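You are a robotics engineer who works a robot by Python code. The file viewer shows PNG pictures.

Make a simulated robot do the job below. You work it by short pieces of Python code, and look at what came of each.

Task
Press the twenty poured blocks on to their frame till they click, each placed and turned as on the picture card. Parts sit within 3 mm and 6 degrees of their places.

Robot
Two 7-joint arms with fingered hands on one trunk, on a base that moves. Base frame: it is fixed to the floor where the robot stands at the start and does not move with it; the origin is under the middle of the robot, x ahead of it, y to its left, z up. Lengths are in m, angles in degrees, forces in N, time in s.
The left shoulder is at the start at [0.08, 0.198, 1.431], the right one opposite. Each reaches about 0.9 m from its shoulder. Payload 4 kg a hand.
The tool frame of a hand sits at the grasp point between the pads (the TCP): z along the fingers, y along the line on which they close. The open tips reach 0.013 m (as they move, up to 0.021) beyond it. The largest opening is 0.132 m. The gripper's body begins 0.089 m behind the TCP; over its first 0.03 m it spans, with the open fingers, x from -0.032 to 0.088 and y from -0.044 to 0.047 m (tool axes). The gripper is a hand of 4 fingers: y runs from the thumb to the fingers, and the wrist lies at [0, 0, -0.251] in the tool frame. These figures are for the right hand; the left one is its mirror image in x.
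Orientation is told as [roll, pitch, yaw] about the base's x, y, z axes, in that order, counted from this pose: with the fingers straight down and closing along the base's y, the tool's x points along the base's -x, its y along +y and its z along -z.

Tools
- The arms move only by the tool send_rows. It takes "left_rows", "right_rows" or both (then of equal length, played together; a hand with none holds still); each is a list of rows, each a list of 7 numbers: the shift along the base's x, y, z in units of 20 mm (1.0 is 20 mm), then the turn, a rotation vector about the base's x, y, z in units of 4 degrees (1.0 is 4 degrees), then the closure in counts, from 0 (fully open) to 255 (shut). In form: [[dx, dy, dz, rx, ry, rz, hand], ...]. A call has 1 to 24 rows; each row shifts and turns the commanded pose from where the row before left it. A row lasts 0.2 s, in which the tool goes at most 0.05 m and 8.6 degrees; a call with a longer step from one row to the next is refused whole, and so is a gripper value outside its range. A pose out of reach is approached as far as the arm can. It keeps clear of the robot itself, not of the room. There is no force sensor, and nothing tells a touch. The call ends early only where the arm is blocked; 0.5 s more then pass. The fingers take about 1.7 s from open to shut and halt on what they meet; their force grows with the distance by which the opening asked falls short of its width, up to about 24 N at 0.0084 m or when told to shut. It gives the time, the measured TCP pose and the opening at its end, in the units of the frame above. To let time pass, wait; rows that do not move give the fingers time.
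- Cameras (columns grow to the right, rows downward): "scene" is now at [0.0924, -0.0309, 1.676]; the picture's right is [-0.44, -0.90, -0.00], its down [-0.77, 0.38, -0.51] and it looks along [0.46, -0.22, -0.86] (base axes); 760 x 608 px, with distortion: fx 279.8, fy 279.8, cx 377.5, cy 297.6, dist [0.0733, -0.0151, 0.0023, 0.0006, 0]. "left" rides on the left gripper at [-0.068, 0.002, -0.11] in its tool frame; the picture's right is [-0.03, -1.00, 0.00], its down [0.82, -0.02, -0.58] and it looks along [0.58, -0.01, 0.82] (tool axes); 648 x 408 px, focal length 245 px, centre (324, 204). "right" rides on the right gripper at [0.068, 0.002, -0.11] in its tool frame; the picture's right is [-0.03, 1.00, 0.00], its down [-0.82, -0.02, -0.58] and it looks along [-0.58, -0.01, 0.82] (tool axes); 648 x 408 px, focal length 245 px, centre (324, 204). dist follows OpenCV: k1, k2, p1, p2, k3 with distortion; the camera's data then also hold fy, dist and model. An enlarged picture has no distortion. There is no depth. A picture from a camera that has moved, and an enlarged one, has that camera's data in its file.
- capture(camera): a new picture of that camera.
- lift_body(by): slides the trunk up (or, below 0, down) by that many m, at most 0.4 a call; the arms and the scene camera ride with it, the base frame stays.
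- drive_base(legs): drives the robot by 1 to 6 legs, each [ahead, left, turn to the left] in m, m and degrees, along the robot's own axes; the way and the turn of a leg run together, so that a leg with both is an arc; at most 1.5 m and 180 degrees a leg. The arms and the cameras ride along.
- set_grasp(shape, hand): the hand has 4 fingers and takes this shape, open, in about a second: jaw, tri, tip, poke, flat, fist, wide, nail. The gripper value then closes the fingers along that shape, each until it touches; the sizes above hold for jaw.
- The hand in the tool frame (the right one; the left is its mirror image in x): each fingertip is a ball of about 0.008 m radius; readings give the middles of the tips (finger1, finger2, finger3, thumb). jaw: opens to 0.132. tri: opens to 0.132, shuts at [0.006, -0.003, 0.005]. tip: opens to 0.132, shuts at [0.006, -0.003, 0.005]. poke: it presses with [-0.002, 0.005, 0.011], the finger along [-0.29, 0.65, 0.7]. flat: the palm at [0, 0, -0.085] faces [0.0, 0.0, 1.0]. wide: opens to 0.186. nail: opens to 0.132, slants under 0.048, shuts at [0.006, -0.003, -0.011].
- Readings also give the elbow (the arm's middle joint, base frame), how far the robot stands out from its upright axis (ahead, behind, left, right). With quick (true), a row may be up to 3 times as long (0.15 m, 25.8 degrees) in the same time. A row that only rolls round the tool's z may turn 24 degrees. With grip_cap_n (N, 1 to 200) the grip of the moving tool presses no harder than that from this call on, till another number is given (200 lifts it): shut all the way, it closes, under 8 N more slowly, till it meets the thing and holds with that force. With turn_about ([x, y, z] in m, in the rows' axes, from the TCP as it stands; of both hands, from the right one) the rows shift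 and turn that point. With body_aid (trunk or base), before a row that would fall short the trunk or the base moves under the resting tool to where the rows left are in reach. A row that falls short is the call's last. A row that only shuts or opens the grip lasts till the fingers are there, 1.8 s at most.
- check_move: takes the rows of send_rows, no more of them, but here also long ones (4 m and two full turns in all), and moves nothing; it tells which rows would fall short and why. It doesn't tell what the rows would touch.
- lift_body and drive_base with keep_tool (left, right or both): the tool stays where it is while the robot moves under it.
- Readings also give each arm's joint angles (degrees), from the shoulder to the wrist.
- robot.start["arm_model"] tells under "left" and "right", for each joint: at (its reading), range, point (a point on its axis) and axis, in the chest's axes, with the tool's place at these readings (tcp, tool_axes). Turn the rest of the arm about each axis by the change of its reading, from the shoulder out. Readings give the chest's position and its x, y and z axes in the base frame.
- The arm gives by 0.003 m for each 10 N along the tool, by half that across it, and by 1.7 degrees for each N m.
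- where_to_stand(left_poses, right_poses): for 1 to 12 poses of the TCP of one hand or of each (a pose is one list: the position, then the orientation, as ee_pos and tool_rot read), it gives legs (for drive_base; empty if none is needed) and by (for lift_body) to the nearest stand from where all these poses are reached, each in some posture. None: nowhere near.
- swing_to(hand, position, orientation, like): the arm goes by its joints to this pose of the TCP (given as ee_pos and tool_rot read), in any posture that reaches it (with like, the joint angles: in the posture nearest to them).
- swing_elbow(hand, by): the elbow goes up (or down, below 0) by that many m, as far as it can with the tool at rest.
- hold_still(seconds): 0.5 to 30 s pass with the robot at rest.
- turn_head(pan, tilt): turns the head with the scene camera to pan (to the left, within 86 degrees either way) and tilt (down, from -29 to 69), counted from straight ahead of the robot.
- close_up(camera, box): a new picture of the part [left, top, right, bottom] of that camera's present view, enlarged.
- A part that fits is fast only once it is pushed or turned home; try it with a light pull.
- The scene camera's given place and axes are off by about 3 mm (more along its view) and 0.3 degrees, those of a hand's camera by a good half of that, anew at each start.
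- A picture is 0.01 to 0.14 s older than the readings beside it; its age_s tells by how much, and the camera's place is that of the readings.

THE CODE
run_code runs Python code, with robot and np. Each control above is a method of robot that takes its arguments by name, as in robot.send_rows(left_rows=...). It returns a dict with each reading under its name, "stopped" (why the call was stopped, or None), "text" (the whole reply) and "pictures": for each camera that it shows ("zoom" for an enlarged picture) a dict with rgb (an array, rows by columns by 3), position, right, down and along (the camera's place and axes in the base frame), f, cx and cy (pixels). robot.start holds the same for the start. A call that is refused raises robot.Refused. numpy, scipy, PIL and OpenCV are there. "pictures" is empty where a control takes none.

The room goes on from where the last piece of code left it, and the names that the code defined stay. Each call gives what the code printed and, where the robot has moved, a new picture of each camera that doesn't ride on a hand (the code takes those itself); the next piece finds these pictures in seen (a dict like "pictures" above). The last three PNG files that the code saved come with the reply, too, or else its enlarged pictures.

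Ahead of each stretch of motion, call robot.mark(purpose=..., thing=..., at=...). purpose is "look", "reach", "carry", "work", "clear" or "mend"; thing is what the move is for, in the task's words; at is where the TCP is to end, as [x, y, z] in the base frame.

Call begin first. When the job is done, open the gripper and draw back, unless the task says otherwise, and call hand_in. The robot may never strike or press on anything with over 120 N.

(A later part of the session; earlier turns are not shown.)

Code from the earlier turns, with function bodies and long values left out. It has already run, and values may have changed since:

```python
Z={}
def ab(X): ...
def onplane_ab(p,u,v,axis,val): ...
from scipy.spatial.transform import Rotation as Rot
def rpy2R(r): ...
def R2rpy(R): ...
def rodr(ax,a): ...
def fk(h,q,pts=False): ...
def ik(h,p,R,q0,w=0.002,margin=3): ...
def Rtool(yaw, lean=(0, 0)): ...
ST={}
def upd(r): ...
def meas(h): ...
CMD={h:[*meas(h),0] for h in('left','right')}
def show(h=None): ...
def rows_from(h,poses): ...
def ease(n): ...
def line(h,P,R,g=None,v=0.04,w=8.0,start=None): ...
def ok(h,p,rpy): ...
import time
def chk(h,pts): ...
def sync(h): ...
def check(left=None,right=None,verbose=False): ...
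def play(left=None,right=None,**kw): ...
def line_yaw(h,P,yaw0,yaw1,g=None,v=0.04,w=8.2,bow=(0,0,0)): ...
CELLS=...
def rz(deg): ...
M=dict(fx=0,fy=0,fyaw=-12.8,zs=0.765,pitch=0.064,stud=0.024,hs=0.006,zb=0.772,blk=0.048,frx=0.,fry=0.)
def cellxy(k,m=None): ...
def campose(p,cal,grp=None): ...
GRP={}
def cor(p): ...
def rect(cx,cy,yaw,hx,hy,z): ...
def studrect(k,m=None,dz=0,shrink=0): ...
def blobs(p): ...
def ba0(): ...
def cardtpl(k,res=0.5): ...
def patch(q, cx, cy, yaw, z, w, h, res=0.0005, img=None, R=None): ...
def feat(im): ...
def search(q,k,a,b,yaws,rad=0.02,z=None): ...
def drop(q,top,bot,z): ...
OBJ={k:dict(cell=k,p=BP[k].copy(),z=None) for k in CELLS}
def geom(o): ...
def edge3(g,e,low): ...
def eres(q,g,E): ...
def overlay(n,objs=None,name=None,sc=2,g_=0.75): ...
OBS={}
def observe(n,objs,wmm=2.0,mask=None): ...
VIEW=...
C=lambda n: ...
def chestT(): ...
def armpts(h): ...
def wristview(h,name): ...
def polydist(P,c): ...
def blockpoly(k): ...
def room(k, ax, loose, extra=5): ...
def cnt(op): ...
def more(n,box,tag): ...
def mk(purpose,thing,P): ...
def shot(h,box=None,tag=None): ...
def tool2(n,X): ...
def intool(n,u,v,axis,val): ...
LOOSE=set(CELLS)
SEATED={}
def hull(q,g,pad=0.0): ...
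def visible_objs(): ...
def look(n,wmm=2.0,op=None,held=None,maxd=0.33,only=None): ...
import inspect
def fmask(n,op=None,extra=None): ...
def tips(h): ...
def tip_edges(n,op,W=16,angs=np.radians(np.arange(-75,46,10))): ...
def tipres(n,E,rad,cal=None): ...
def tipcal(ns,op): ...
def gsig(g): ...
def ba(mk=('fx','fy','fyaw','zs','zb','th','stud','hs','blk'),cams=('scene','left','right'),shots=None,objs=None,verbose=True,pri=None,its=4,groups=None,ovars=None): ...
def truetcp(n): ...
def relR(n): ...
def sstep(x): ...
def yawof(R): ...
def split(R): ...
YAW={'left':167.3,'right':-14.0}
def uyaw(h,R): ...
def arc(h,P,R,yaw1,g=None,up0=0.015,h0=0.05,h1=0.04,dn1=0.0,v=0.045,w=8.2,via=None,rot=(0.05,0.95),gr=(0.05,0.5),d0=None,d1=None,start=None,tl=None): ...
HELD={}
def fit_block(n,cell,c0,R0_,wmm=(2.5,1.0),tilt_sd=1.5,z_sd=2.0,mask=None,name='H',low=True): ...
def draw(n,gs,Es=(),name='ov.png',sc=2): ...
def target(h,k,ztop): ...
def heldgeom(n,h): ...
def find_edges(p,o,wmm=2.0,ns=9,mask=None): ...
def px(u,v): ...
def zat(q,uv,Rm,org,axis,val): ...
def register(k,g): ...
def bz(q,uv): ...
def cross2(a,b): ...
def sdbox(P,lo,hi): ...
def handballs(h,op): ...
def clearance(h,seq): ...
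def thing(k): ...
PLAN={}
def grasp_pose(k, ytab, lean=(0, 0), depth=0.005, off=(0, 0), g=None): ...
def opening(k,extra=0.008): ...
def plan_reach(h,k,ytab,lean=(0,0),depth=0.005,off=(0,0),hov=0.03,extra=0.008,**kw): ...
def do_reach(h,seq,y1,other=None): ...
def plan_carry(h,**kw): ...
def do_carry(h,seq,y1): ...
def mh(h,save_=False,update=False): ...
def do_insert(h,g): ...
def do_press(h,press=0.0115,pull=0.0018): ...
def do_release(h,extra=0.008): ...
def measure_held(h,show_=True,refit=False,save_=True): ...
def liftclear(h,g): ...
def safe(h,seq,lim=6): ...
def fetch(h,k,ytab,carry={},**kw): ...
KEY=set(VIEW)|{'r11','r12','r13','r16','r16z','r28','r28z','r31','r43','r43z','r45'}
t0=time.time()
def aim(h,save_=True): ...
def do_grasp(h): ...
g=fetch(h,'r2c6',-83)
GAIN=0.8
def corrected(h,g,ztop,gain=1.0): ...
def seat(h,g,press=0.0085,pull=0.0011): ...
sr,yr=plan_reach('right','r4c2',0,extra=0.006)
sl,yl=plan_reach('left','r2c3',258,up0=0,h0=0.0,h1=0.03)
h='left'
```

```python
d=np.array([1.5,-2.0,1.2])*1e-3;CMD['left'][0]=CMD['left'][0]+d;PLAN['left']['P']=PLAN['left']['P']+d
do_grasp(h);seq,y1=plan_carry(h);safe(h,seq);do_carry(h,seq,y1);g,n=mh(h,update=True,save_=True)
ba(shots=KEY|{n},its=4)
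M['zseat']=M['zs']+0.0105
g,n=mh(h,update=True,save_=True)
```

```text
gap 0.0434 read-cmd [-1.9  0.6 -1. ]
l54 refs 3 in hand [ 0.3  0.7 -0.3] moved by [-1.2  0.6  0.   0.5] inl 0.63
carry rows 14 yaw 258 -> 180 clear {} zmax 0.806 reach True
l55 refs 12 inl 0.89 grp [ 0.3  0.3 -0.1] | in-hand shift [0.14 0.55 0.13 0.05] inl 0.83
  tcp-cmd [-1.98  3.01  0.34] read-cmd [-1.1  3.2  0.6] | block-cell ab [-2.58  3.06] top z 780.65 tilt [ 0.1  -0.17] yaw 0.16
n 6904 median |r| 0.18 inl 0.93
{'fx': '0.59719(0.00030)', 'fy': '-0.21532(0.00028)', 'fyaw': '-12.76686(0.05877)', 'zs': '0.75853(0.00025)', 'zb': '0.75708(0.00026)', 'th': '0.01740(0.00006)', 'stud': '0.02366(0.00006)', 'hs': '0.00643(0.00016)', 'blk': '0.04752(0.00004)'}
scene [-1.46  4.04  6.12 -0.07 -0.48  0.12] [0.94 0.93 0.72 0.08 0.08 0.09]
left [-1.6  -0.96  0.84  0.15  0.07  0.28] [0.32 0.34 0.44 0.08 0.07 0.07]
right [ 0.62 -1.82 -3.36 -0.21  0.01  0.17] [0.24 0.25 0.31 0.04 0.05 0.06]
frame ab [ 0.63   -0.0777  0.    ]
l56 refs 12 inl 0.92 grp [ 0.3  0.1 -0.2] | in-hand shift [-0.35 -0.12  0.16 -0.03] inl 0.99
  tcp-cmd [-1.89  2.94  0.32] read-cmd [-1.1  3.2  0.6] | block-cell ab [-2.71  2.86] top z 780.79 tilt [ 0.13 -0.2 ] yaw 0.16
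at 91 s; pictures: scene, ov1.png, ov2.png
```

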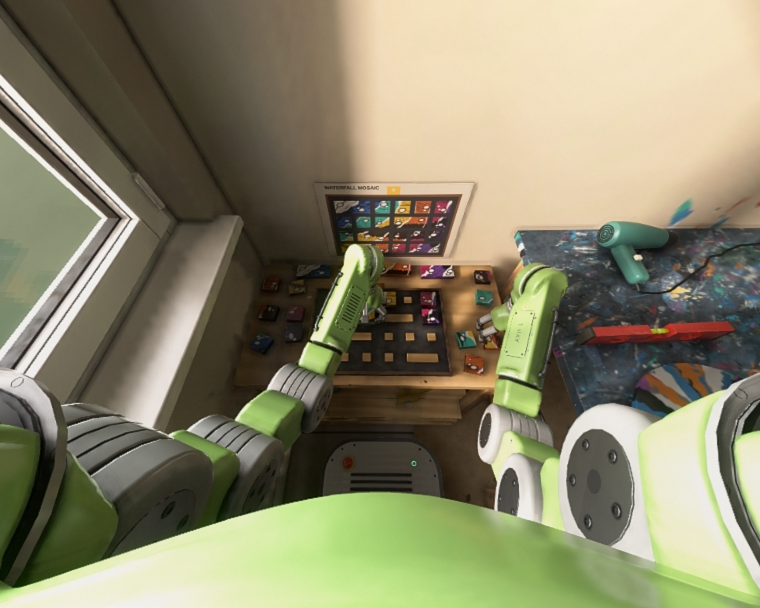

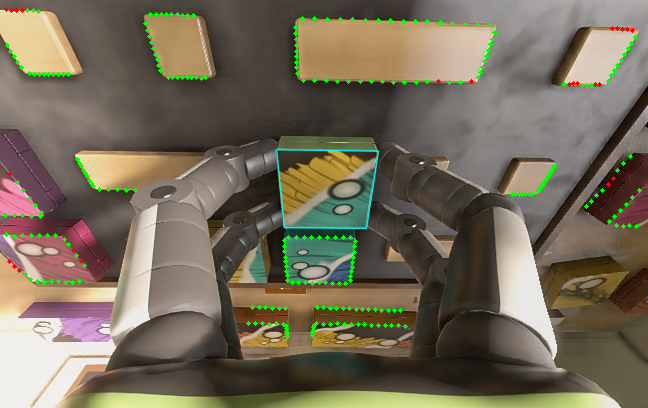

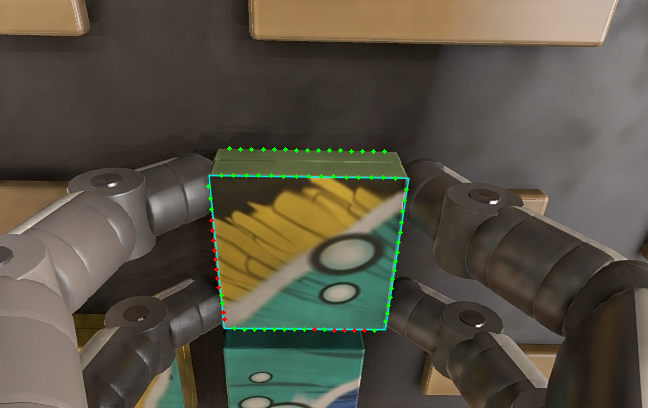

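```python
CMD['left'][0]=CMD['left'][0]-d
def centre(h,g,gain=0.85):
    P,Rt=corrected(h,g,M['zs']+0.018+0.0025,gain);mk('carry',thing(HELD[h]['k']),P)
    play(**{h:[(P,Rt,CMD[h][2])]});return mh(h,update=True)[0]
g=centre(h,g);print(seat(h,g))
```

```text
l57 refs 12 inl 0.88 grp [-1.8  0.3  0.9] | in-hand shift [-0.07 -0.03  0.17 -0.03] inl 1.00
  tcp-cmd [-0.25 -0.08  1.55] read-cmd [ 1.6 -0.7  1.6] | block-cell ab [-0.11 -0.58] top z 779.24 tilt [ 0.02 -0.24] yaw 0.18
l58 refs 12 inl 0.91 grp [-1.   0.3 -0.3] | in-hand shift [-0.07  0.06  0.17 -0.  ] inl 1.00
  tcp-cmd [ 0.32 -0.58  2.38] read-cmd [ 1.4 -0.7  2.1] | block-cell ab [ 0.56 -0.43] top z 770.13 tilt [ 0.   -0.11] yaw -0.30
l59 refs 10 inl 0.92 grp [-1.1  0.7  0.5] | in-hand shift [0.28 0.45 0.14 0.07] inl 0.91
  tcp-cmd [ 0.16 -0.65  0.86] read-cmd [ 0.6 -0.3  1.1] | block-cell ab [0.33 0.17] top z 768.58 tilt [ 0.02 -0.15] yaw -0.26
r2c3 pull stretch 1.52 mm, hand rose -0.42 HOLDS
True
at 95 s; pictures: scene, ov1.png, ov2.png
```

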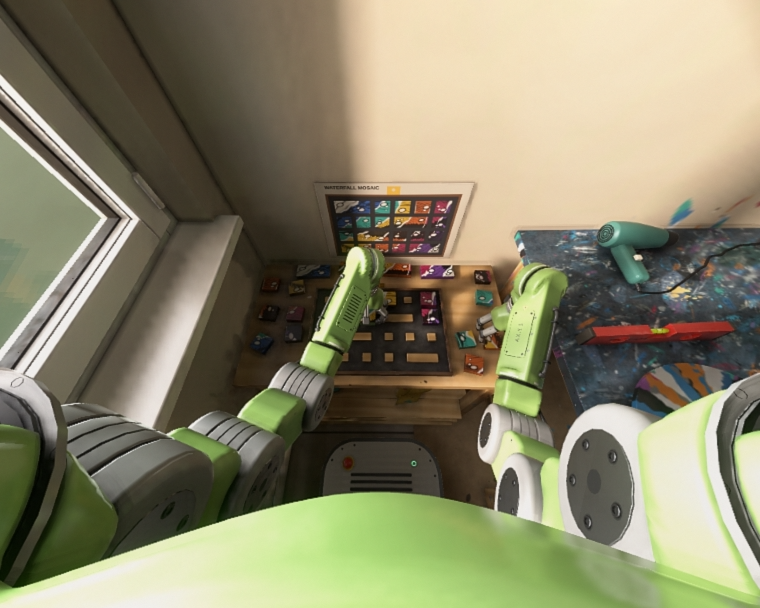

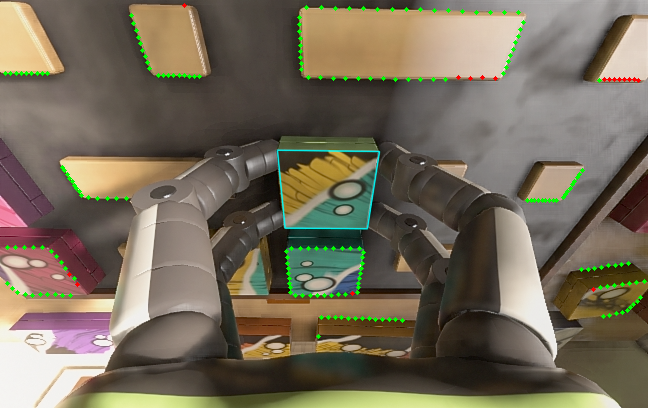

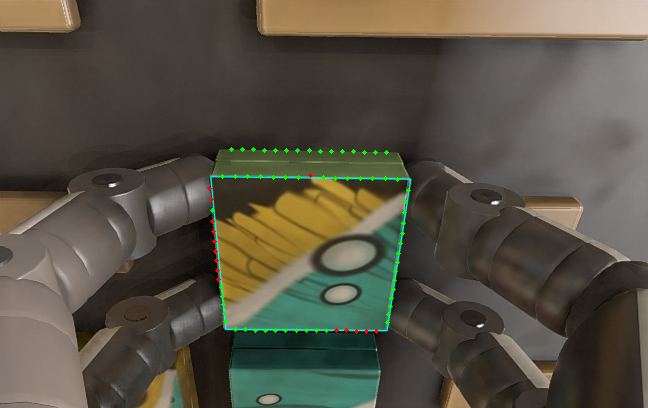

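```python
z0=truetcp('l59')[0][2];SEATED.pop('r2c3');P,Rt,gg=CMD[h];mk('work',thing('r2c3'),P)
play(left=[(P+[0,0,0.0007],Rt,gg)]);g,n=mh(h);print('moved',(truetcp(n)[0][2]-z0)*1000);SEATED['r2c3']=True
```

```text
l60 refs 11 inl 0.90 grp [-1.1  0.8  0.5] | in-hand shift [0.27 0.29 0.16 0.05] inl 0.99
  tcp-cmd [ 0.07 -0.56  0.34] read-cmd [ 0.5 -0.2  0.6] | block-cell ab [0.25 0.09] top z 768.79 tilt [-0.01 -0.17] yaw -0.27
moved 0.18128690316443485
at 95 s; pictures: scene, 344_zoom.png
```

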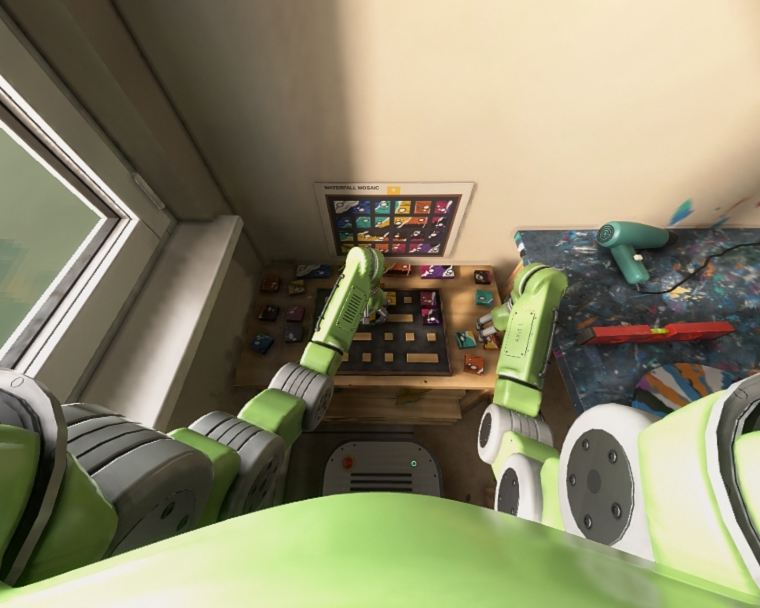

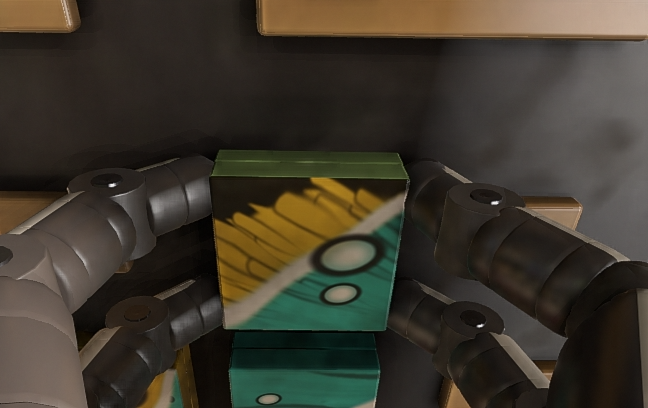

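```python
def seat(h,g,press=0.0085,pull=0.0015):
    H=HELD[h];k=H['k']
    assert H['q'][0]>0.5 and H['q'][1]>0.5 and H['q'][2]<5,'measure doubtful'
    if H['q'][2]>2.5: g=centre(h,g)
    P,Rt=corrected(h,g,M['zseat']+0.0001,GAIN);mk('work',thing(k),P);p0=CMD[h][0];gg=CMD[h][2]
    play(**{h:[(np.r_[P[:2],p0[2]+(P[2]-p0[2])*s],Rt,gg) for s in (0.08,0.35,0.7,1.0)]})
    g,n=mh(h);KEY.add(n);gap=g[0][2]-M['zseat'];free=H['dz']
    if gap>0.003: print('did not go on');mh(h,True);return False
    ztcp=truetcp(n)[0][2]-gap;P,Rt=corrected(h,g,M['zseat'],0.6);H['seat']=(P,ztcp,free)
    mk('work',thing(k),P)
    play(**{h:[(P+[0,0,dz],Rt,gg) for dz in (-press*0.5,-press,-press,-press,-press*0.45,0.0,pull)]})
    g,n=mh(h,save_=True);lag=free-H['dz'];rise=(truetcp(n)[0][2]-ztcp)*1000
    held=lag>1.1 and rise<0.4;H['last']=(g,lag,rise)
    print(k,'pull stretch %.2f mm, hand rose %.2f'%(lag,rise),'HOLDS' if held else 'NOT SURE')
    if held: register(k,g)
    return held
def soft(seq):
    # split the last row so that the arm comes to rest gently
    a,b=seq[-2],seq[-1];return seq[:-1]+[(a[0]+(b[0]-a[0])*0.85,b[1],b[2]),b]
def fetch(h,k,ytab,carry={},**kw):
    seq,y1=plan_reach(h,k,ytab,**kw);safe(h,seq);do_reach(h,soft(seq),y1)
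    return fetch2(h,carry)
def fetch2(h,carry={}):
    assert aim(h),'aim doubtful'
    pl=PLAN[h];pl['P'][:2]=pl['Ptrue'][:2]+(pl['P']-pl['Ptrue'])[:2]*0.7
    do_grasp(h);seq,y1=plan_carry(h,**carry);safe(h,seq);do_carry(h,soft(seq),y1)
    g,n=mh(h,update=True);return g
do_release(h)
g=fetch(h,'r4c4',177);print(seat(h,g))
```

```text
r4c4 rows 8 clear {} zmax 0.808 reach True
l61 r4c4 refs 9 grp [0.2 0.8 1.1] block shift [-0.29 -0.15  0.01 -0.37] inl 0.89 of 74 tcp-cmd [-0.4 -1.   1.6] yaw err -0.05
gap 0.0443 read-cmd [0.6 1.2 3. ]
l62 refs 8 in hand [1.  0.8 1.1] moved by [0.8 0.1 0.  0.4] inl 0.79
carry rows 11 yaw 177 -> 180 clear {} zmax 0.806 reach True
l63 refs 10 inl 0.94 grp [-0.4  0.6 -0.3] | in-hand shift [-0.18  0.8   0.11  0.32] inl 0.71
  tcp-cmd [-0.04 -1.06  2.69] read-cmd [-0.1 -1.   2.7] | block-cell ab [-0.15 -0.29] top z 782.83 tilt [ 0.03 -0.07] yaw 0.55
l64 refs 7 inl 0.93 grp [-0.4  1.5 -0. ] | in-hand shift [ 0.11 -0.1   0.13  0.  ] inl 0.69
  tcp-cmd [ 0.4  -0.82  2.06] read-cmd [ 0.9 -0.2  1.5] | block-cell ab [0.48 0.2 ] top z 768.64 tilt [-0.12 -0.13] yaw 0.02
l65 refs 7 inl 0.96 grp [0.  0.4 1.2] | in-hand shift [0.13 0.   0.13 0.08] inl 0.67
  tcp-cmd [ 1.17 -0.84 -0.47] read-cmd [ 1.1 -1.6 -1.3] | block-cell ab [0.94 0.34] top z 768.00 tilt [0. 0.] yaw 0.08
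r4c4 pull stretch 2.53 mm, hand rose -1.03 HOLDS
True
at 108 s; pictures: scene, ov0.png, ov1.png, ov2.png
```

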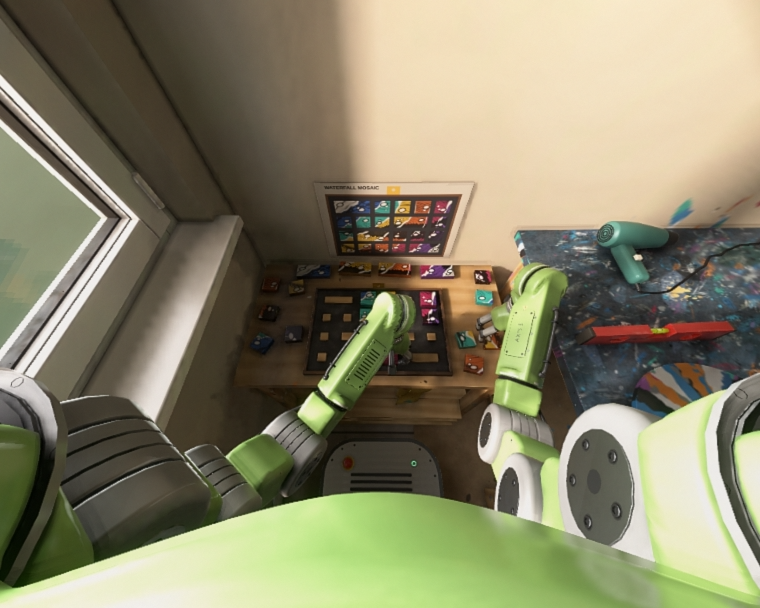

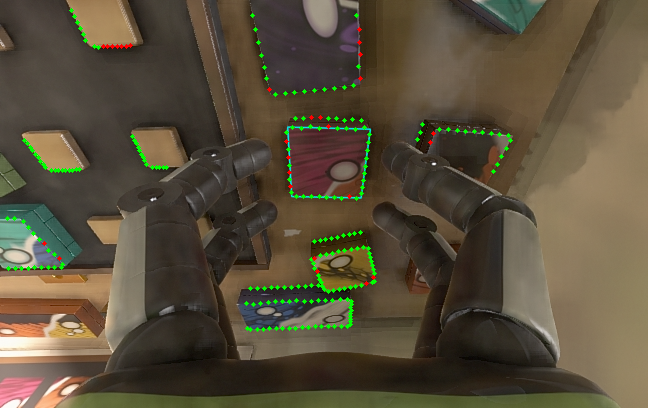

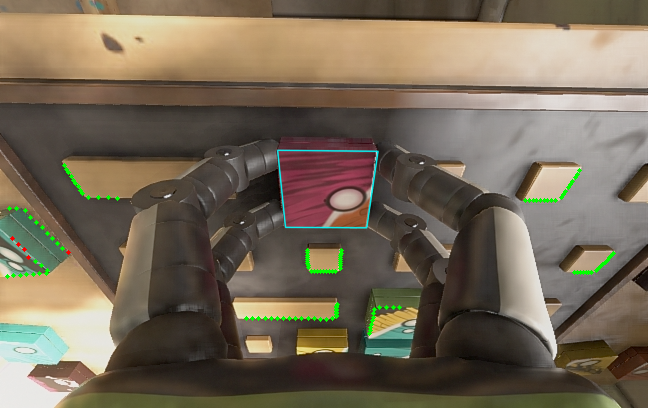

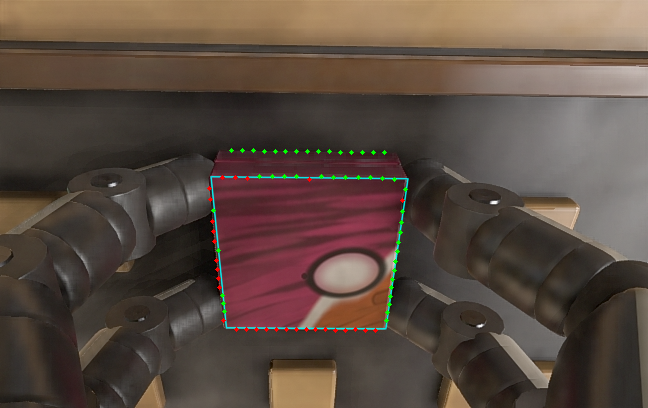

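```python
def seat(h,g,press=0.0085,pull=0.0015):
    H=HELD[h];k=H['k']
    assert H['q'][0]>0.5 and H['q'][1]>0.5 and H['q'][2]<5,'measure doubtful'
    if H['q'][2]>2.5: g=centre(h,g)
    P,Rt=corrected(h,g,M['zseat']+0.0004,GAIN);mk('work',thing(k),P);p0=CMD[h][0];gg=CMD[h][2]
    play(**{h:[(np.r_[P[:2],p0[2]+(P[2]-p0[2])*s],Rt,gg) for s in (0.08,0.35,0.7,1.0)]})
    g,n=mh(h);KEY.add(n);gap=g[0][2]-M['zseat'];free=H['dz']
    if gap>0.0035: print('did not go on');mh(h,True);return False
    P,Rt=corrected(h,g,M['zseat'],0.6);mk('work',thing(k),P)
    play(**{h:[(P+[0,0,dz],Rt,gg) for dz in (-press*0.5,-press,-press)]})
    g2,n=mh(h);F=(H['dz']-free)/0.3;zn=truetcp(n)[0][2]+F*0.000035
    top=g2[0][2]+F*0.000035;print('press %.0f N, seat at %.2f (due %.2f)'%(F,top*1000,M['zseat']*1000))
    if top>M['zseat']+0.0015: print('too high');return False
    Pn=np.r_[P[:2],zn-free*1e-3];H['seat']=(Pn,zn,free)
    play(**{h:[(Pn+[0,0,dz],Rt,gg) for dz in (-press*0.45,-0.0003,pull)]})
    g,n=mh(h,save_=True);lag=free-H['dz'];rise=(truetcp(n)[0][2]-zn)*1000
    held=lag>0.9 and rise<0.6;H['last']=(g,lag,rise)
    print(k,'pull stretch %.2f mm, hand rose %.2f'%(lag,rise),'HOLDS' if held else 'NOT SURE')
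    if held: register(k,g)
    return held
do_release(h)
g=fetch(h,'r3c6',275);print(seat(h,g))
```

```text
r3c6 rows 15 clear {} zmax 0.809 reach True
l66 r3c6 refs 4 grp [-0.1 -0.9 -0.8] block shift [-0.16  0.03 -0.    0.35] inl 0.96 of 75 tcp-cmd [ 0.2 -1.4  2. ] yaw err 0.39
gap 0.0438 read-cmd [ 0.1 -0.   1.2]
l67 refs 3 in hand [0.9 0.1 0.2] moved by [0.7 0.9 0.  0.4] inl 0.85
carry rows 16 yaw 275 -> 180 clear {} zmax 0.806 reach True
l68 refs 10 inl 0.87 grp [0.  0.2 0.3] | in-hand shift [ 0.48 -0.38  0.06  0.09] inl 0.83
  tcp-cmd [-1.14 -1.24  3.25] read-cmd [-0.4 -0.9  2.3] | block-cell ab [-0.28 -1.73] top z 783.35 tilt [0.22 0.06] yaw 0.16
l69 refs 10 inl 0.88 grp [-0.5  0.6  0.6] | in-hand shift [0.08 0.   0.06 0.15] inl 0.77
  tcp-cmd [-0.68 -0.66  3.53] read-cmd [ 0.2 -0.2  3.7] | block-cell ab [0.34 0.35] top z 769.78 tilt [ 0.14 -0.02] yaw 0.37
l70 refs 10 inl 0.88 grp [-1.9  0.8  0. ] | in-hand shift [ 0.51 -0.12  0.08  0.38] inl 0.71
  tcp-cmd [ 0.05 -1.36 10.84] read-cmd [ 1.3 -0.5  9.7] | block-cell ab [ 1.46 -0.42] top z 767.87 tilt [-0.17 -0.16] yaw 0.29
press 24 N, seat at 768.72 (due 769.03)
l71 refs 10 inl 0.88 grp [-1.3  1.3 -0.1] | in-hand shift [-0.28  0.07  0.18  0.16] inl 0.81
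  tcp-cmd [-0.1  -1.03  2.13] read-cmd [-0.2 -1.1  1. ] | block-cell ab [ 0.42 -0.11] top z 768.92 tilt [ 0.04 -0.05] yaw 0.06
r3c6 pull stretch 1.40 mm, hand rose 0.10 HOLDS
True
at 122 s; pictures: scene, ov0.png, ov1.png, ov2.png
```

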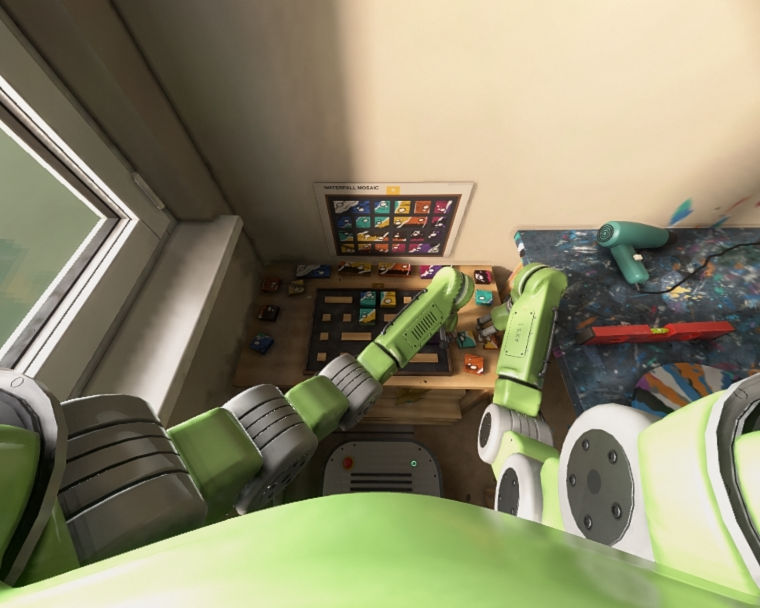

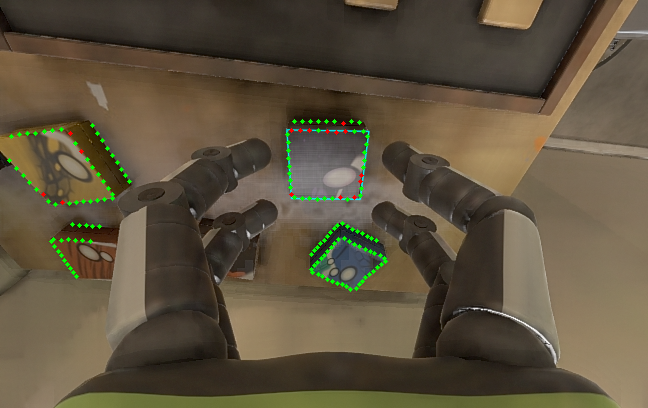

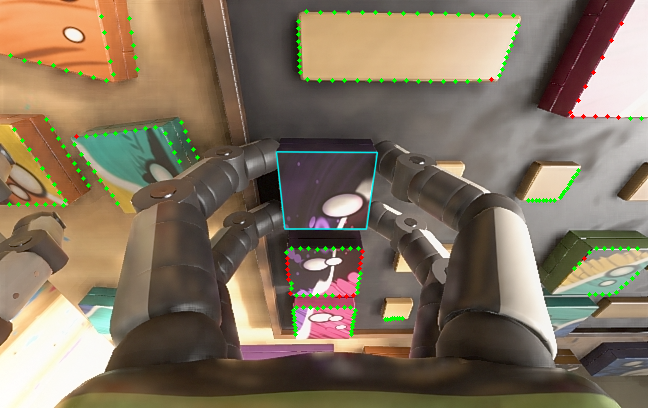

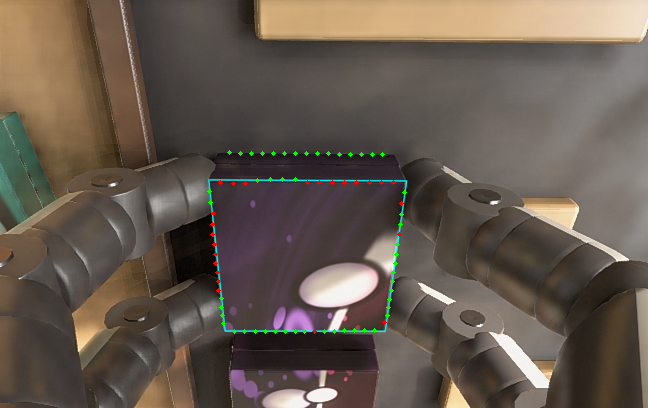

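```python
do_release(h);CMD['left'][0]=CMD['left'][0]+[0,-0.0008,0.0015]
g=fetch(h,'r4c1',193);print(seat(h,g))
```

```text
r4c1 rows 14 clear {} zmax 0.808 reach True
l72 r4c1 refs 5 grp [-0.7  1.   0.1] block shift [-0.06 -0.1   0.01 -0.08] inl 0.96 of 73 tcp-cmd [-0.5  1.2  0.5] yaw err -0.05
gap 0.0436 read-cmd [-1.1 -0.3 -0.3]
l73 refs 3 in hand [ 1.9  0.5 -0.3] moved by [ 0.5 -1.7  0.   0.3] inl 0.71
carry rows 10 yaw 193 -> 180 clear {} zmax 0.806 reach True
l74 refs 7 inl 1.00 grp [-0.7  0.4  0.6] | in-hand shift [-0.15 -0.01  0.11  0.08] inl 0.80
  tcp-cmd [ 0.39  1.   -0.55] read-cmd [-0.5  0.8 -0.4] | block-cell ab [0.01 1.03] top z 779.59 tilt [ 0.07 -0.25] yaw 0.38
l75 refs 6 inl 1.00 grp [-0.9  0.3 -0.1] | in-hand shift [ 0.02 -0.    0.11 -0.01] inl 0.77
  tcp-cmd [ 0.45  1.07 -0.49] read-cmd [ 1.6  1.4 -1.8] | block-cell ab [0.05 0.28] top z 769.61 tilt [ 0.03 -0.23] yaw -0.13
l76 refs 6 inl 0.98 grp [-0.3  0.3  0.5] | in-hand shift [ 0.54  0.28  0.18 -0.17] inl 0.69
  tcp-cmd [0.85 0.93 6.34] read-cmd [2.5 0.5 6.3] | block-cell ab [0.88 0.46] top z 767.44 tilt [ 0.07 -0.55] yaw -0.26
press 23 N, seat at 768.24 (due 769.03)
l77 refs 7 inl 0.99 grp [ 1.1  1.5 -0.2] | in-hand shift [ 0.16  0.22  0.11 -0.01] inl 0.80
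  tcp-cmd [0.14 0.67 0.46] read-cmd [0.2 0.4 1.1] | block-cell ab [-0.1 -0.1] top z 770.61 tilt [ 0.07 -0.23] yaw -0.13
r4c1 pull stretch -0.95 mm, hand rose 2.45 NOT SURE
False
at 136 s; pictures: scene, ov0.png, ov1.png, ov2.png
```

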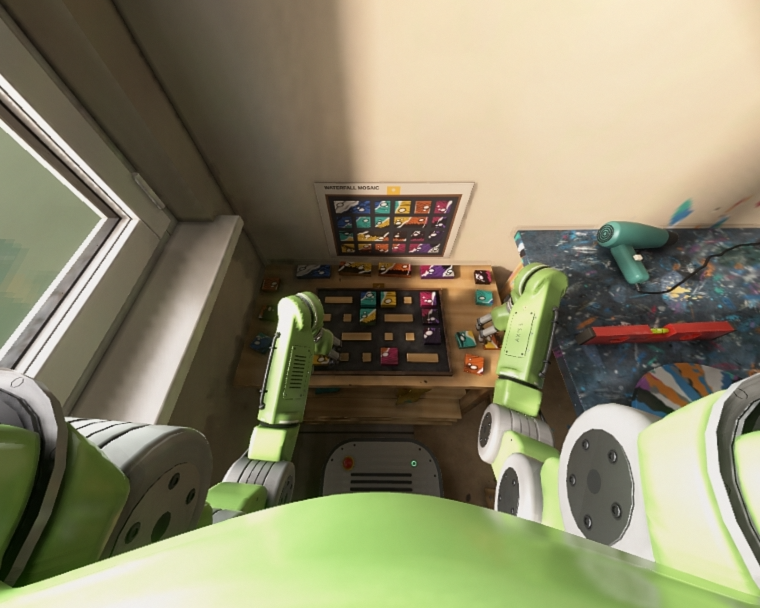

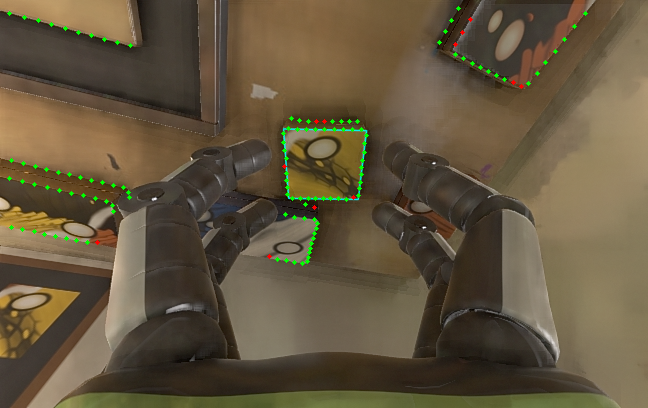

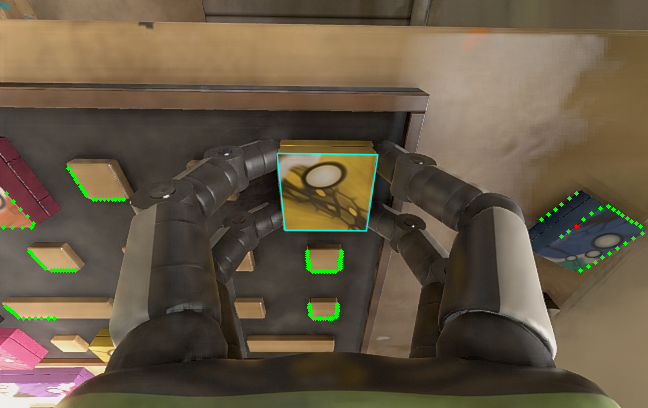

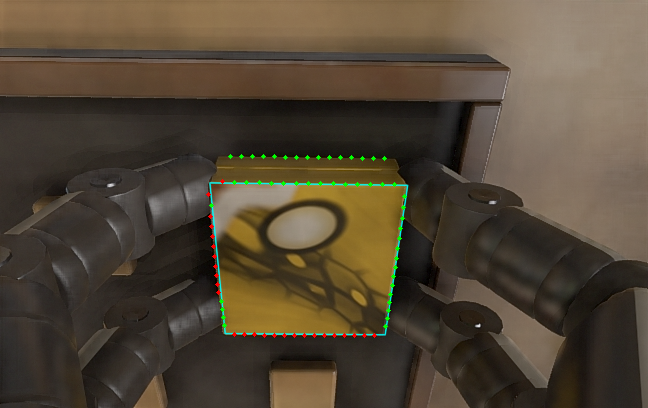

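```python
def seat(h,g,press=0.0102,pull=0.0011):
    H=HELD[h];k=H['k']
    assert H['q'][0]>0.5 and H['q'][1]>0.5 and H['q'][2]<5,'measure doubtful'
    if H['q'][2]>2.5: g=centre(h,g)
    P,Rt=corrected(h,g,M['zseat']+0.0004,GAIN);mk('work',thing(k),P);p0=CMD[h][0];gg=CMD[h][2]
    play(**{h:[(np.r_[P[:2],p0[2]+(P[2]-p0[2])*s],Rt,gg) for s in (0.08,0.35,0.7,1.0)]})
    g,n=mh(h);KEY.add(n);gap=g[0][2]-M['zseat'];free=H['dz']
    if gap>0.0035: print('did not go on');mh(h,True);return False
    P,Rt=corrected(h,g,M['zseat'],0.6);mk('work',thing(k),P)
    play(**{h:[(P+[0,0,dz],Rt,gg) for dz in (-press*0.5,-press,-press)]})
    g2,n=mh(h);F=(H['dz']-free)/0.3;zn=truetcp(n)[0][2]+F*0.000035
    top=g2[0][2]+F*0.000035;print('press %.0f N, seat at %.2f (due %.2f)'%(F,top*1000,M['zseat']*1000))
    if top>M['zseat']+0.0015: print('too high');return False
    Pn=np.r_[P[:2],zn-free*1e-3];H['seat']=(Pn,zn,free)
    play(**{h:[(Pn+[0,0,dz],Rt,gg) for dz in (-press*0.45,-0.0012,0.0002,pull)]})
    g,n=mh(h,save_=True);lag=free-H['dz'];rise=(truetcp(n)[0][2]-zn)*1000
    held=rise<0.45;H['last']=(g,lag,rise)
    print(k,'pull stretch %.2f mm, hand rose %.2f'%(lag,rise),'HOLDS' if held else 'NOT SURE')
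    if held: register(k,g)
    return held
def liftclear(h,g):
    P,Rt=corrected(h,g,M['zs']+0.021);mk('work',thing(HELD[h]['k']),P);play(**{h:line(h,P,Rt,v=0.006)});return mh(h)
g=HELD[h]['last'][0];g,n=liftclear(h,g);print(seat(h,g))
```

```text
l78 refs 7 inl 0.99 grp [-0.1  0.2 -0. ] | in-hand shift [ 0.06  0.22  0.11 -0.05] inl 0.75
  tcp-cmd [0.78 1.52 1.02] read-cmd [0.9 1.2 0.9] | block-cell ab [0.34 0.95] top z 780.09 tilt [-0.06 -0.16] yaw -0.19
l79 refs 6 inl 0.97 grp [-0.3  0.6 -0.4] | in-hand shift [ 0.13  0.25  0.12 -0.14] inl 0.77
  tcp-cmd [0.71 1.27 0.52] read-cmd [ 0.5  1.2 -0.8] | block-cell ab [ 0.12 -0.02] top z 768.94 tilt [-0.   -0.16] yaw 0.27
l80 refs 6 inl 0.97 grp [-0.4  0.6 -0.2] | in-hand shift [ 0.71 -0.1   0.1   0.27] inl 0.69
  tcp-cmd [1.05 0.86 8.23] read-cmd [ 1.4 -0.4  8.2] | block-cell ab [ 1.11 -0.56] top z 766.54 tilt [ 0.14 -0.53] yaw 0.33
press 26 N, seat at 767.43 (due 769.03)
l81 refs 6 inl 0.98 grp [-0.1  0.2 -1. ] | in-hand shift [0.39 0.05 0.15 0.14] inl 0.65
  tcp-cmd [ 1.05  1.03 -0.3 ] read-cmd [-0.2  1.5 -1.8] | block-cell ab [ 0.72 -0.32] top z 767.76 tilt [ 0.06 -0.18] yaw 0.17
r4c1 pull stretch 0.81 mm, hand rose 0.29 HOLDS
True
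at 140 s; pictures: scene, ov1.png, ov2.png
```

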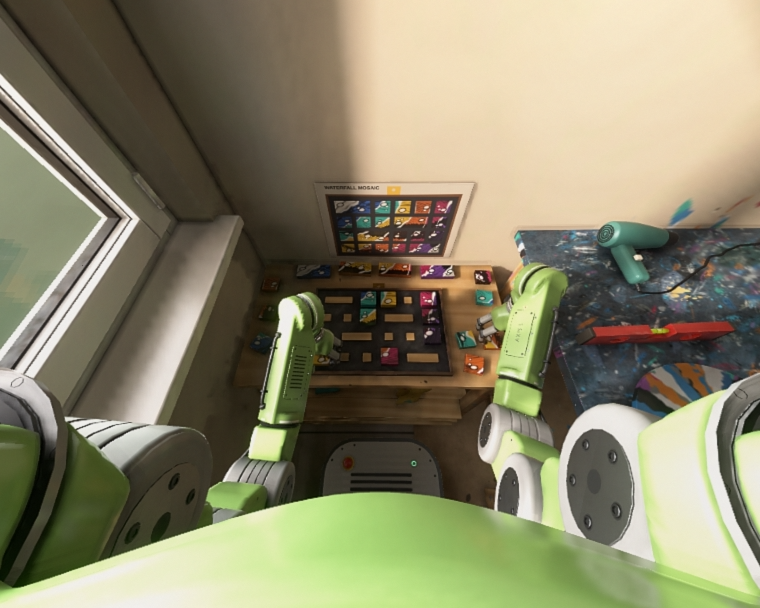

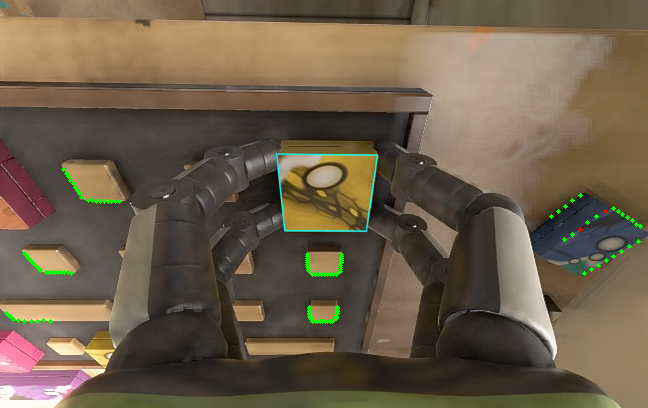

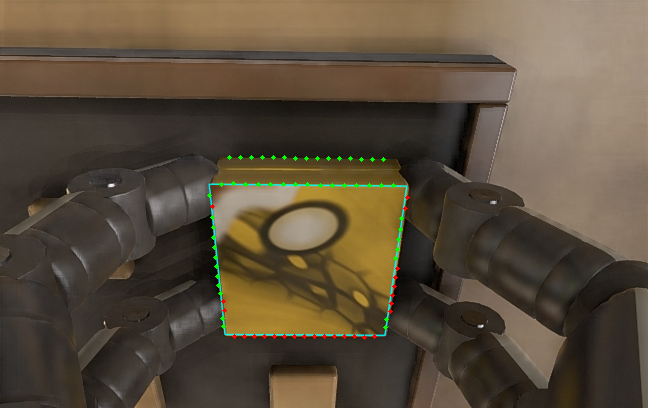

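```python
def confirm(h,dz=0.0006):
    k=HELD[h]['k'];was=SEATED.pop(k,None);g,n=mh(h);z0=truetcp(n)[0][2];P,Rt,gg=CMD[h];mk('work',thing(k),P)
    play(**{h:[(P+[0,0,dz],Rt,gg)]});g,n=mh(h);mv=(truetcp(n)[0][2]-z0)*1000;ok_=mv<dz*1000*0.55
    print('moved %.2f of %.1f'%(mv,dz*1000),'HOLDS' if ok_ else 'FREE')
    if ok_: register(k,g)
    HELD[h]['last']=(g,0,0);return ok_
confirm(h)
```

```text
l82 refs 6 inl 0.98 grp [-0.1  0.2 -1. ] | in-hand shift [0.39 0.05 0.15 0.14] inl 0.65
  tcp-cmd [ 1.05  1.03 -0.3 ] read-cmd [-0.2  1.5 -1.8] | block-cell ab [ 0.72 -0.32] top z 767.75 tilt [ 0.06 -0.18] yaw 0.17
l83 refs 6 inl 0.98 grp [-0.1  0.3 -1. ] | in-hand shift [0.3  0.08 0.13 0.15] inl 0.59
  tcp-cmd [ 0.97  1.   -0.68] read-cmd [-0.2  1.5 -2.2] | block-cell ab [ 0.56 -0.35] top z 767.96 tilt [ 0.05 -0.14] yaw 0.18
moved 0.22 of 0.6 HOLDS
at 141 s; pictures: scene, 447_zoom.png, 451_zoom.png
```

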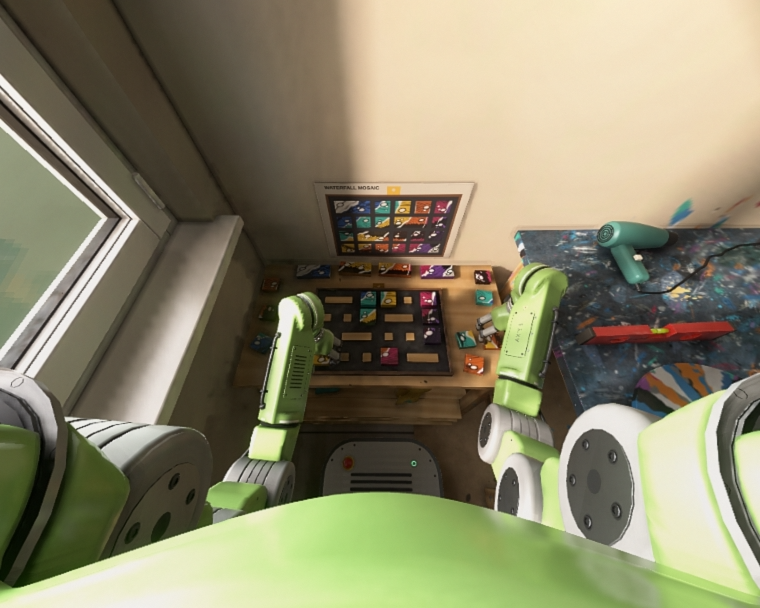

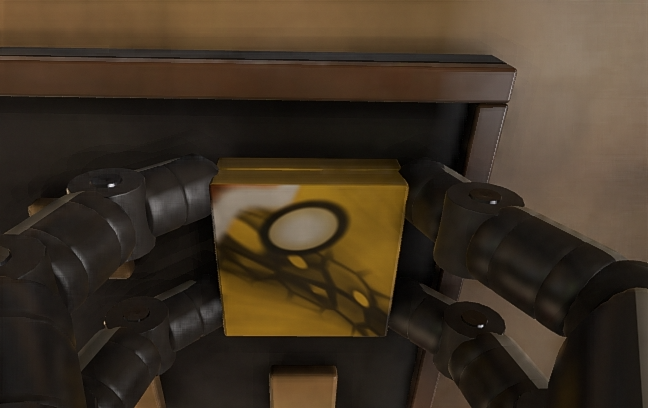

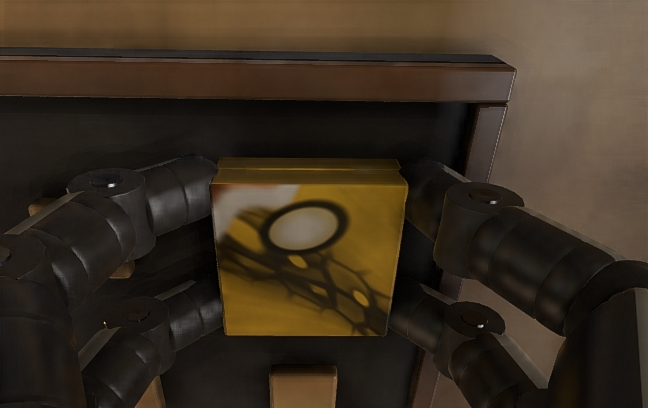

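```python
_arc=arc
def arc(h,P,R,yaw1,level=False,**kw):
    seq,y1=_arc(h,P,R,yaw1,**kw)
    if level:
        p0,R0_,g0=kw.get('start') or CMD[h];y0=uyaw(h,R0_);t0=split(R0_)[0];t1=rz(y0-y1)@split(R)[0];out=[];yp=y0
        for Pp,Rr,gg in seq:
            y=split(Rr)[1];y=yp+(y-yp+180)%360-180;yp=y;f=(y-y0)/(y1-y0) if abs(y1-y0)>5 else 1
            tv=rz(y-y0)@(t0+(t1-t0)*f);out.append((Pp,Rot.from_rotvec(tv).as_matrix()@rpy2R([0,0,y]),gg))
        out[-1]=seq[-1];seq=out
    return seq,y1
def pvec(h):
    z=CMD[h][1][:,2];v=(0.5*np.eye(3)+0.5*np.outer(z,z))@np.array([0,0,1.]);return v/v[2]
def seat(h,g,press=0.0102,pull=0.0013):
    H=HELD[h];k=H['k']
    assert H['q'][0]>0.5 and H['q'][1]>0.4 and H['q'][2]<5,'measure doubtful'
    if H['q'][2]>2.5: g=centre(h,g)
    P,Rt=corrected(h,g,M['zseat']+0.0004,GAIN);mk('work',thing(k),P);p0=CMD[h][0];gg=CMD[h][2]
    play(**{h:[(np.r_[P[:2],p0[2]+(P[2]-p0[2])*s],Rt,gg) for s in (0.08,0.35,0.7,1.0)]})
    g,n=mh(h);KEY.add(n);gap=g[0][2]-M['zseat'];free=H['dz']
    if gap>0.0035: print('did not go on');mh(h,True);return False
    P,Rt=corrected(h,g,M['zseat'],0.6);mk('work',thing(k),P);v=pvec(h)
    play(**{h:[(P+v*dz,Rt,gg) for dz in (-press*0.5,-press,-press)]})
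    g2,n=mh(h);F=(H['dz']-free)/0.3;zn=truetcp(n)[0][2]+F*0.000035
    top=g2[0][2]+F*0.000035;print('press %.0f N, seat at %.2f (due %.2f)'%(F,top*1000,M['zseat']*1000))
    if top>M['zseat']+0.0015: print('too high');return False
    Pn=np.r_[P[:2],zn-free*1e-3];H['seat']=(Pn,zn,free)
    play(**{h:[(Pn+v*dz,Rt,gg) for dz in (-press*0.45,-0.0012,0.0003,pull)]})
    g,n=mh(h,save_=True);lag=free-H['dz'];rise=(truetcp(n)[0][2]-zn)*1000
    held=rise<0.45;H['last']=(g,lag,rise)
    print(k,'pull stretch %.2f mm, hand rose %.2f'%(lag,rise),'HOLDS' if held else 'NOT SURE')
    if held: register(k,g)
    return held
def leanvec(h,ytab,deg):
    # toward the camera side of the hand
    d=np.array([np.cos(np.radians(ytab)),np.sin(np.radians(ytab))])*(1 if h=='left' else -1);return d*deg,d
do_release(h)
lv,dv=leanvec('left',243.7,11);print(lv)
seq,y1=plan_reach(h,'r2c1',243.7,lean=lv,off=dv*0.002,depth=0.005,hov=0.028,tl=(0.0,0.6))
P,R,y=grasp_pose('r2c1',243.7,lv,0.005,dv*0.002);print(ab(P+np.array([[sx*0.018,sy*0.029,0.005] for sx in(1,-1) for sy in (1,-1)])@R.T),ab(P-R[:,2]*0.251))
P_,T_=armpts('left')
```

```text
[-4.8738 -9.8614]
r2c1 rows 11 clear {'sill': 11} zmax 0.807 reach True
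[[0.6123 0.2666 0.7555]
 [0.5602 0.2921 0.7555]
 [0.5967 0.2348 0.7487]
 [0.5447 0.2604 0.7486]] [0.5568 0.2197 1.0034]
at 142 s; pictures: scene
```

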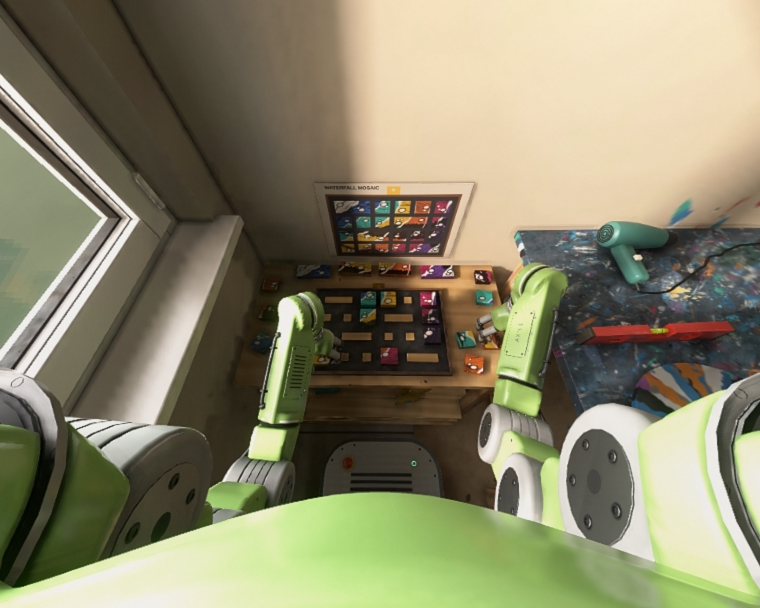

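```python
do_reach(h,soft(seq),y1);show(h);print(aim(h));wristview('left','wl')
```

```text
left ab [0.5773 0.2634 0.7846] rot [-0.2, 11.0, -128.9] err mm [-0.6  1.  -0.4] deg [0.15 0.18 0.05] gap 0.056 q [18.3, -8.0, 17.9, 99.3, 126.9, 126.5, 88.4]
t 144.5 stopped None chest [0.1322, -0.116, 1.2924]
l84 r2c1 refs 1 grp [-0.7  1.3  0.3] block shift [ 0.   -0.11  0.   -0.12] inl 0.96 of 75 tcp-cmd [-1.1  0.8 -0.6] yaw err -0.09
True
left wrist [0.5558 0.2214 1.0308] model tcp err [-0.0009  0.0007 -0.0007]
at 145 s; pictures: scene, ov0.png, wl.png
```

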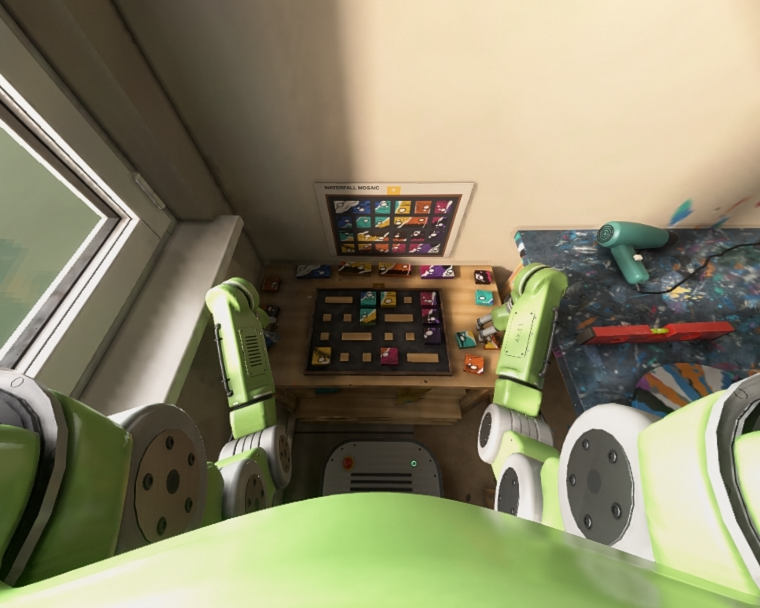

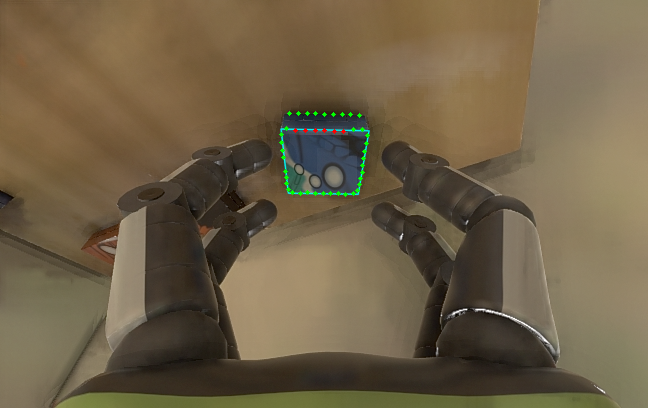

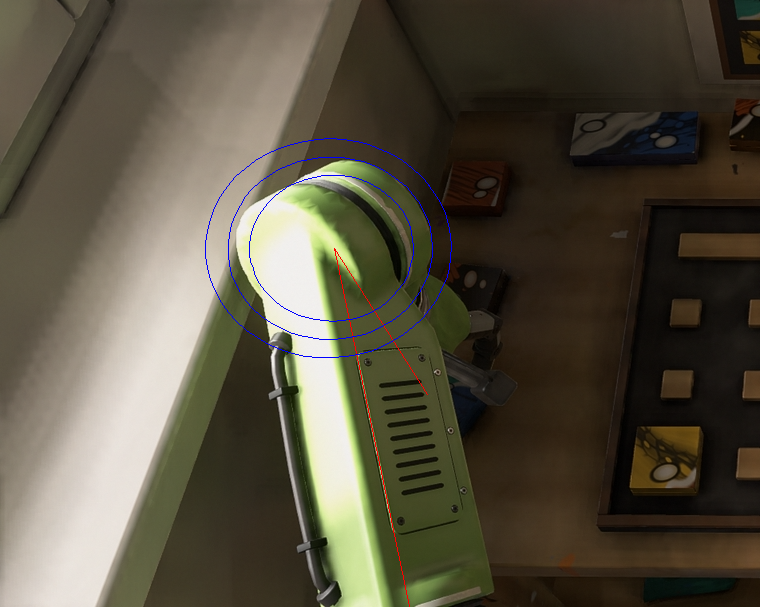

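```python
g=fetch2(h,dict(level=True,rot=(0.05,0.97)));draw(PLAN[h]['Epic'][0],[PLAN[h]['Epic'][1]],[PLAN[h]['Epic'][2:]],'ov0.png',sc=1)
print(seat(h,g))
```

```text
l85 r2c1 refs 1 grp [-0.7  1.4  0.2] block shift [-0.   -0.12  0.   -0.14] inl 0.95 of 75 tcp-cmd [-1.1  0.8 -0.6] yaw err -0.08
gap 0.0436 read-cmd [1.7 1.1 0.7]
l86 refs 1 in hand [ 1.8 -2.4  2. ] moved by [0.4 0.1 0.2 1.3] inl 0.77
carry rows 23 yaw 244 -> 89 clear {'sill': 12} zmax 0.808 reach True
l87 refs 8 inl 0.98 grp [ 1. -0.  0.] | in-hand shift [-1.36  0.18  0.06 -0.45] inl 0.78
  tcp-cmd [ 0.63 -0.29 -0.35] read-cmd [0.3 0.3 0.2] | block-cell ab [-0.67 -0.26] top z 779.76 tilt [-0.24 -0.24] yaw -0.12
l88 refs 8 inl 0.98 grp [ 1.1 -0.3 -0.6] | in-hand shift [-1.66  0.33  0.19  0.1 ] inl 0.79
  tcp-cmd [ 1.68 -0.58  0.01] read-cmd [ 1.4 -0.   0.7] | block-cell ab [-0.75 -0.15] top z 769.99 tilt [-0.28 -0.38] yaw -0.03
l89 refs 9 inl 0.99 grp [ 0.3  0.3 -0.1] | in-hand shift [-1.55 -0.91  0.04  2.64] inl 0.77
  tcp-cmd [ 2.45 -0.47  9.1 ] read-cmd [0.2 0.6 8.8] | block-cell ab [ 0.79 -1.93] top z 767.74 tilt [ 0.21 -0.27] yaw 2.52
press 30 N, seat at 768.80 (due 769.03)
l90 refs 8 inl 0.97 grp [ 0.7  0.8 -1.5] | in-hand shift [-1.65  0.13  0.2   0.33] inl 0.95
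  tcp-cmd [ 1.65 -1.23 -1.83] read-cmd [ 1.2 -1.1 -1.8] | block-cell ab [-0.13 -0.77] top z 768.44 tilt [-0.28 -0.22] yaw 0.16
r2c1 pull stretch 1.84 mm, hand rose -0.54 HOLDS
True
at 155 s; pictures: scene, ov0.png, ov1.png, ov2.png
```

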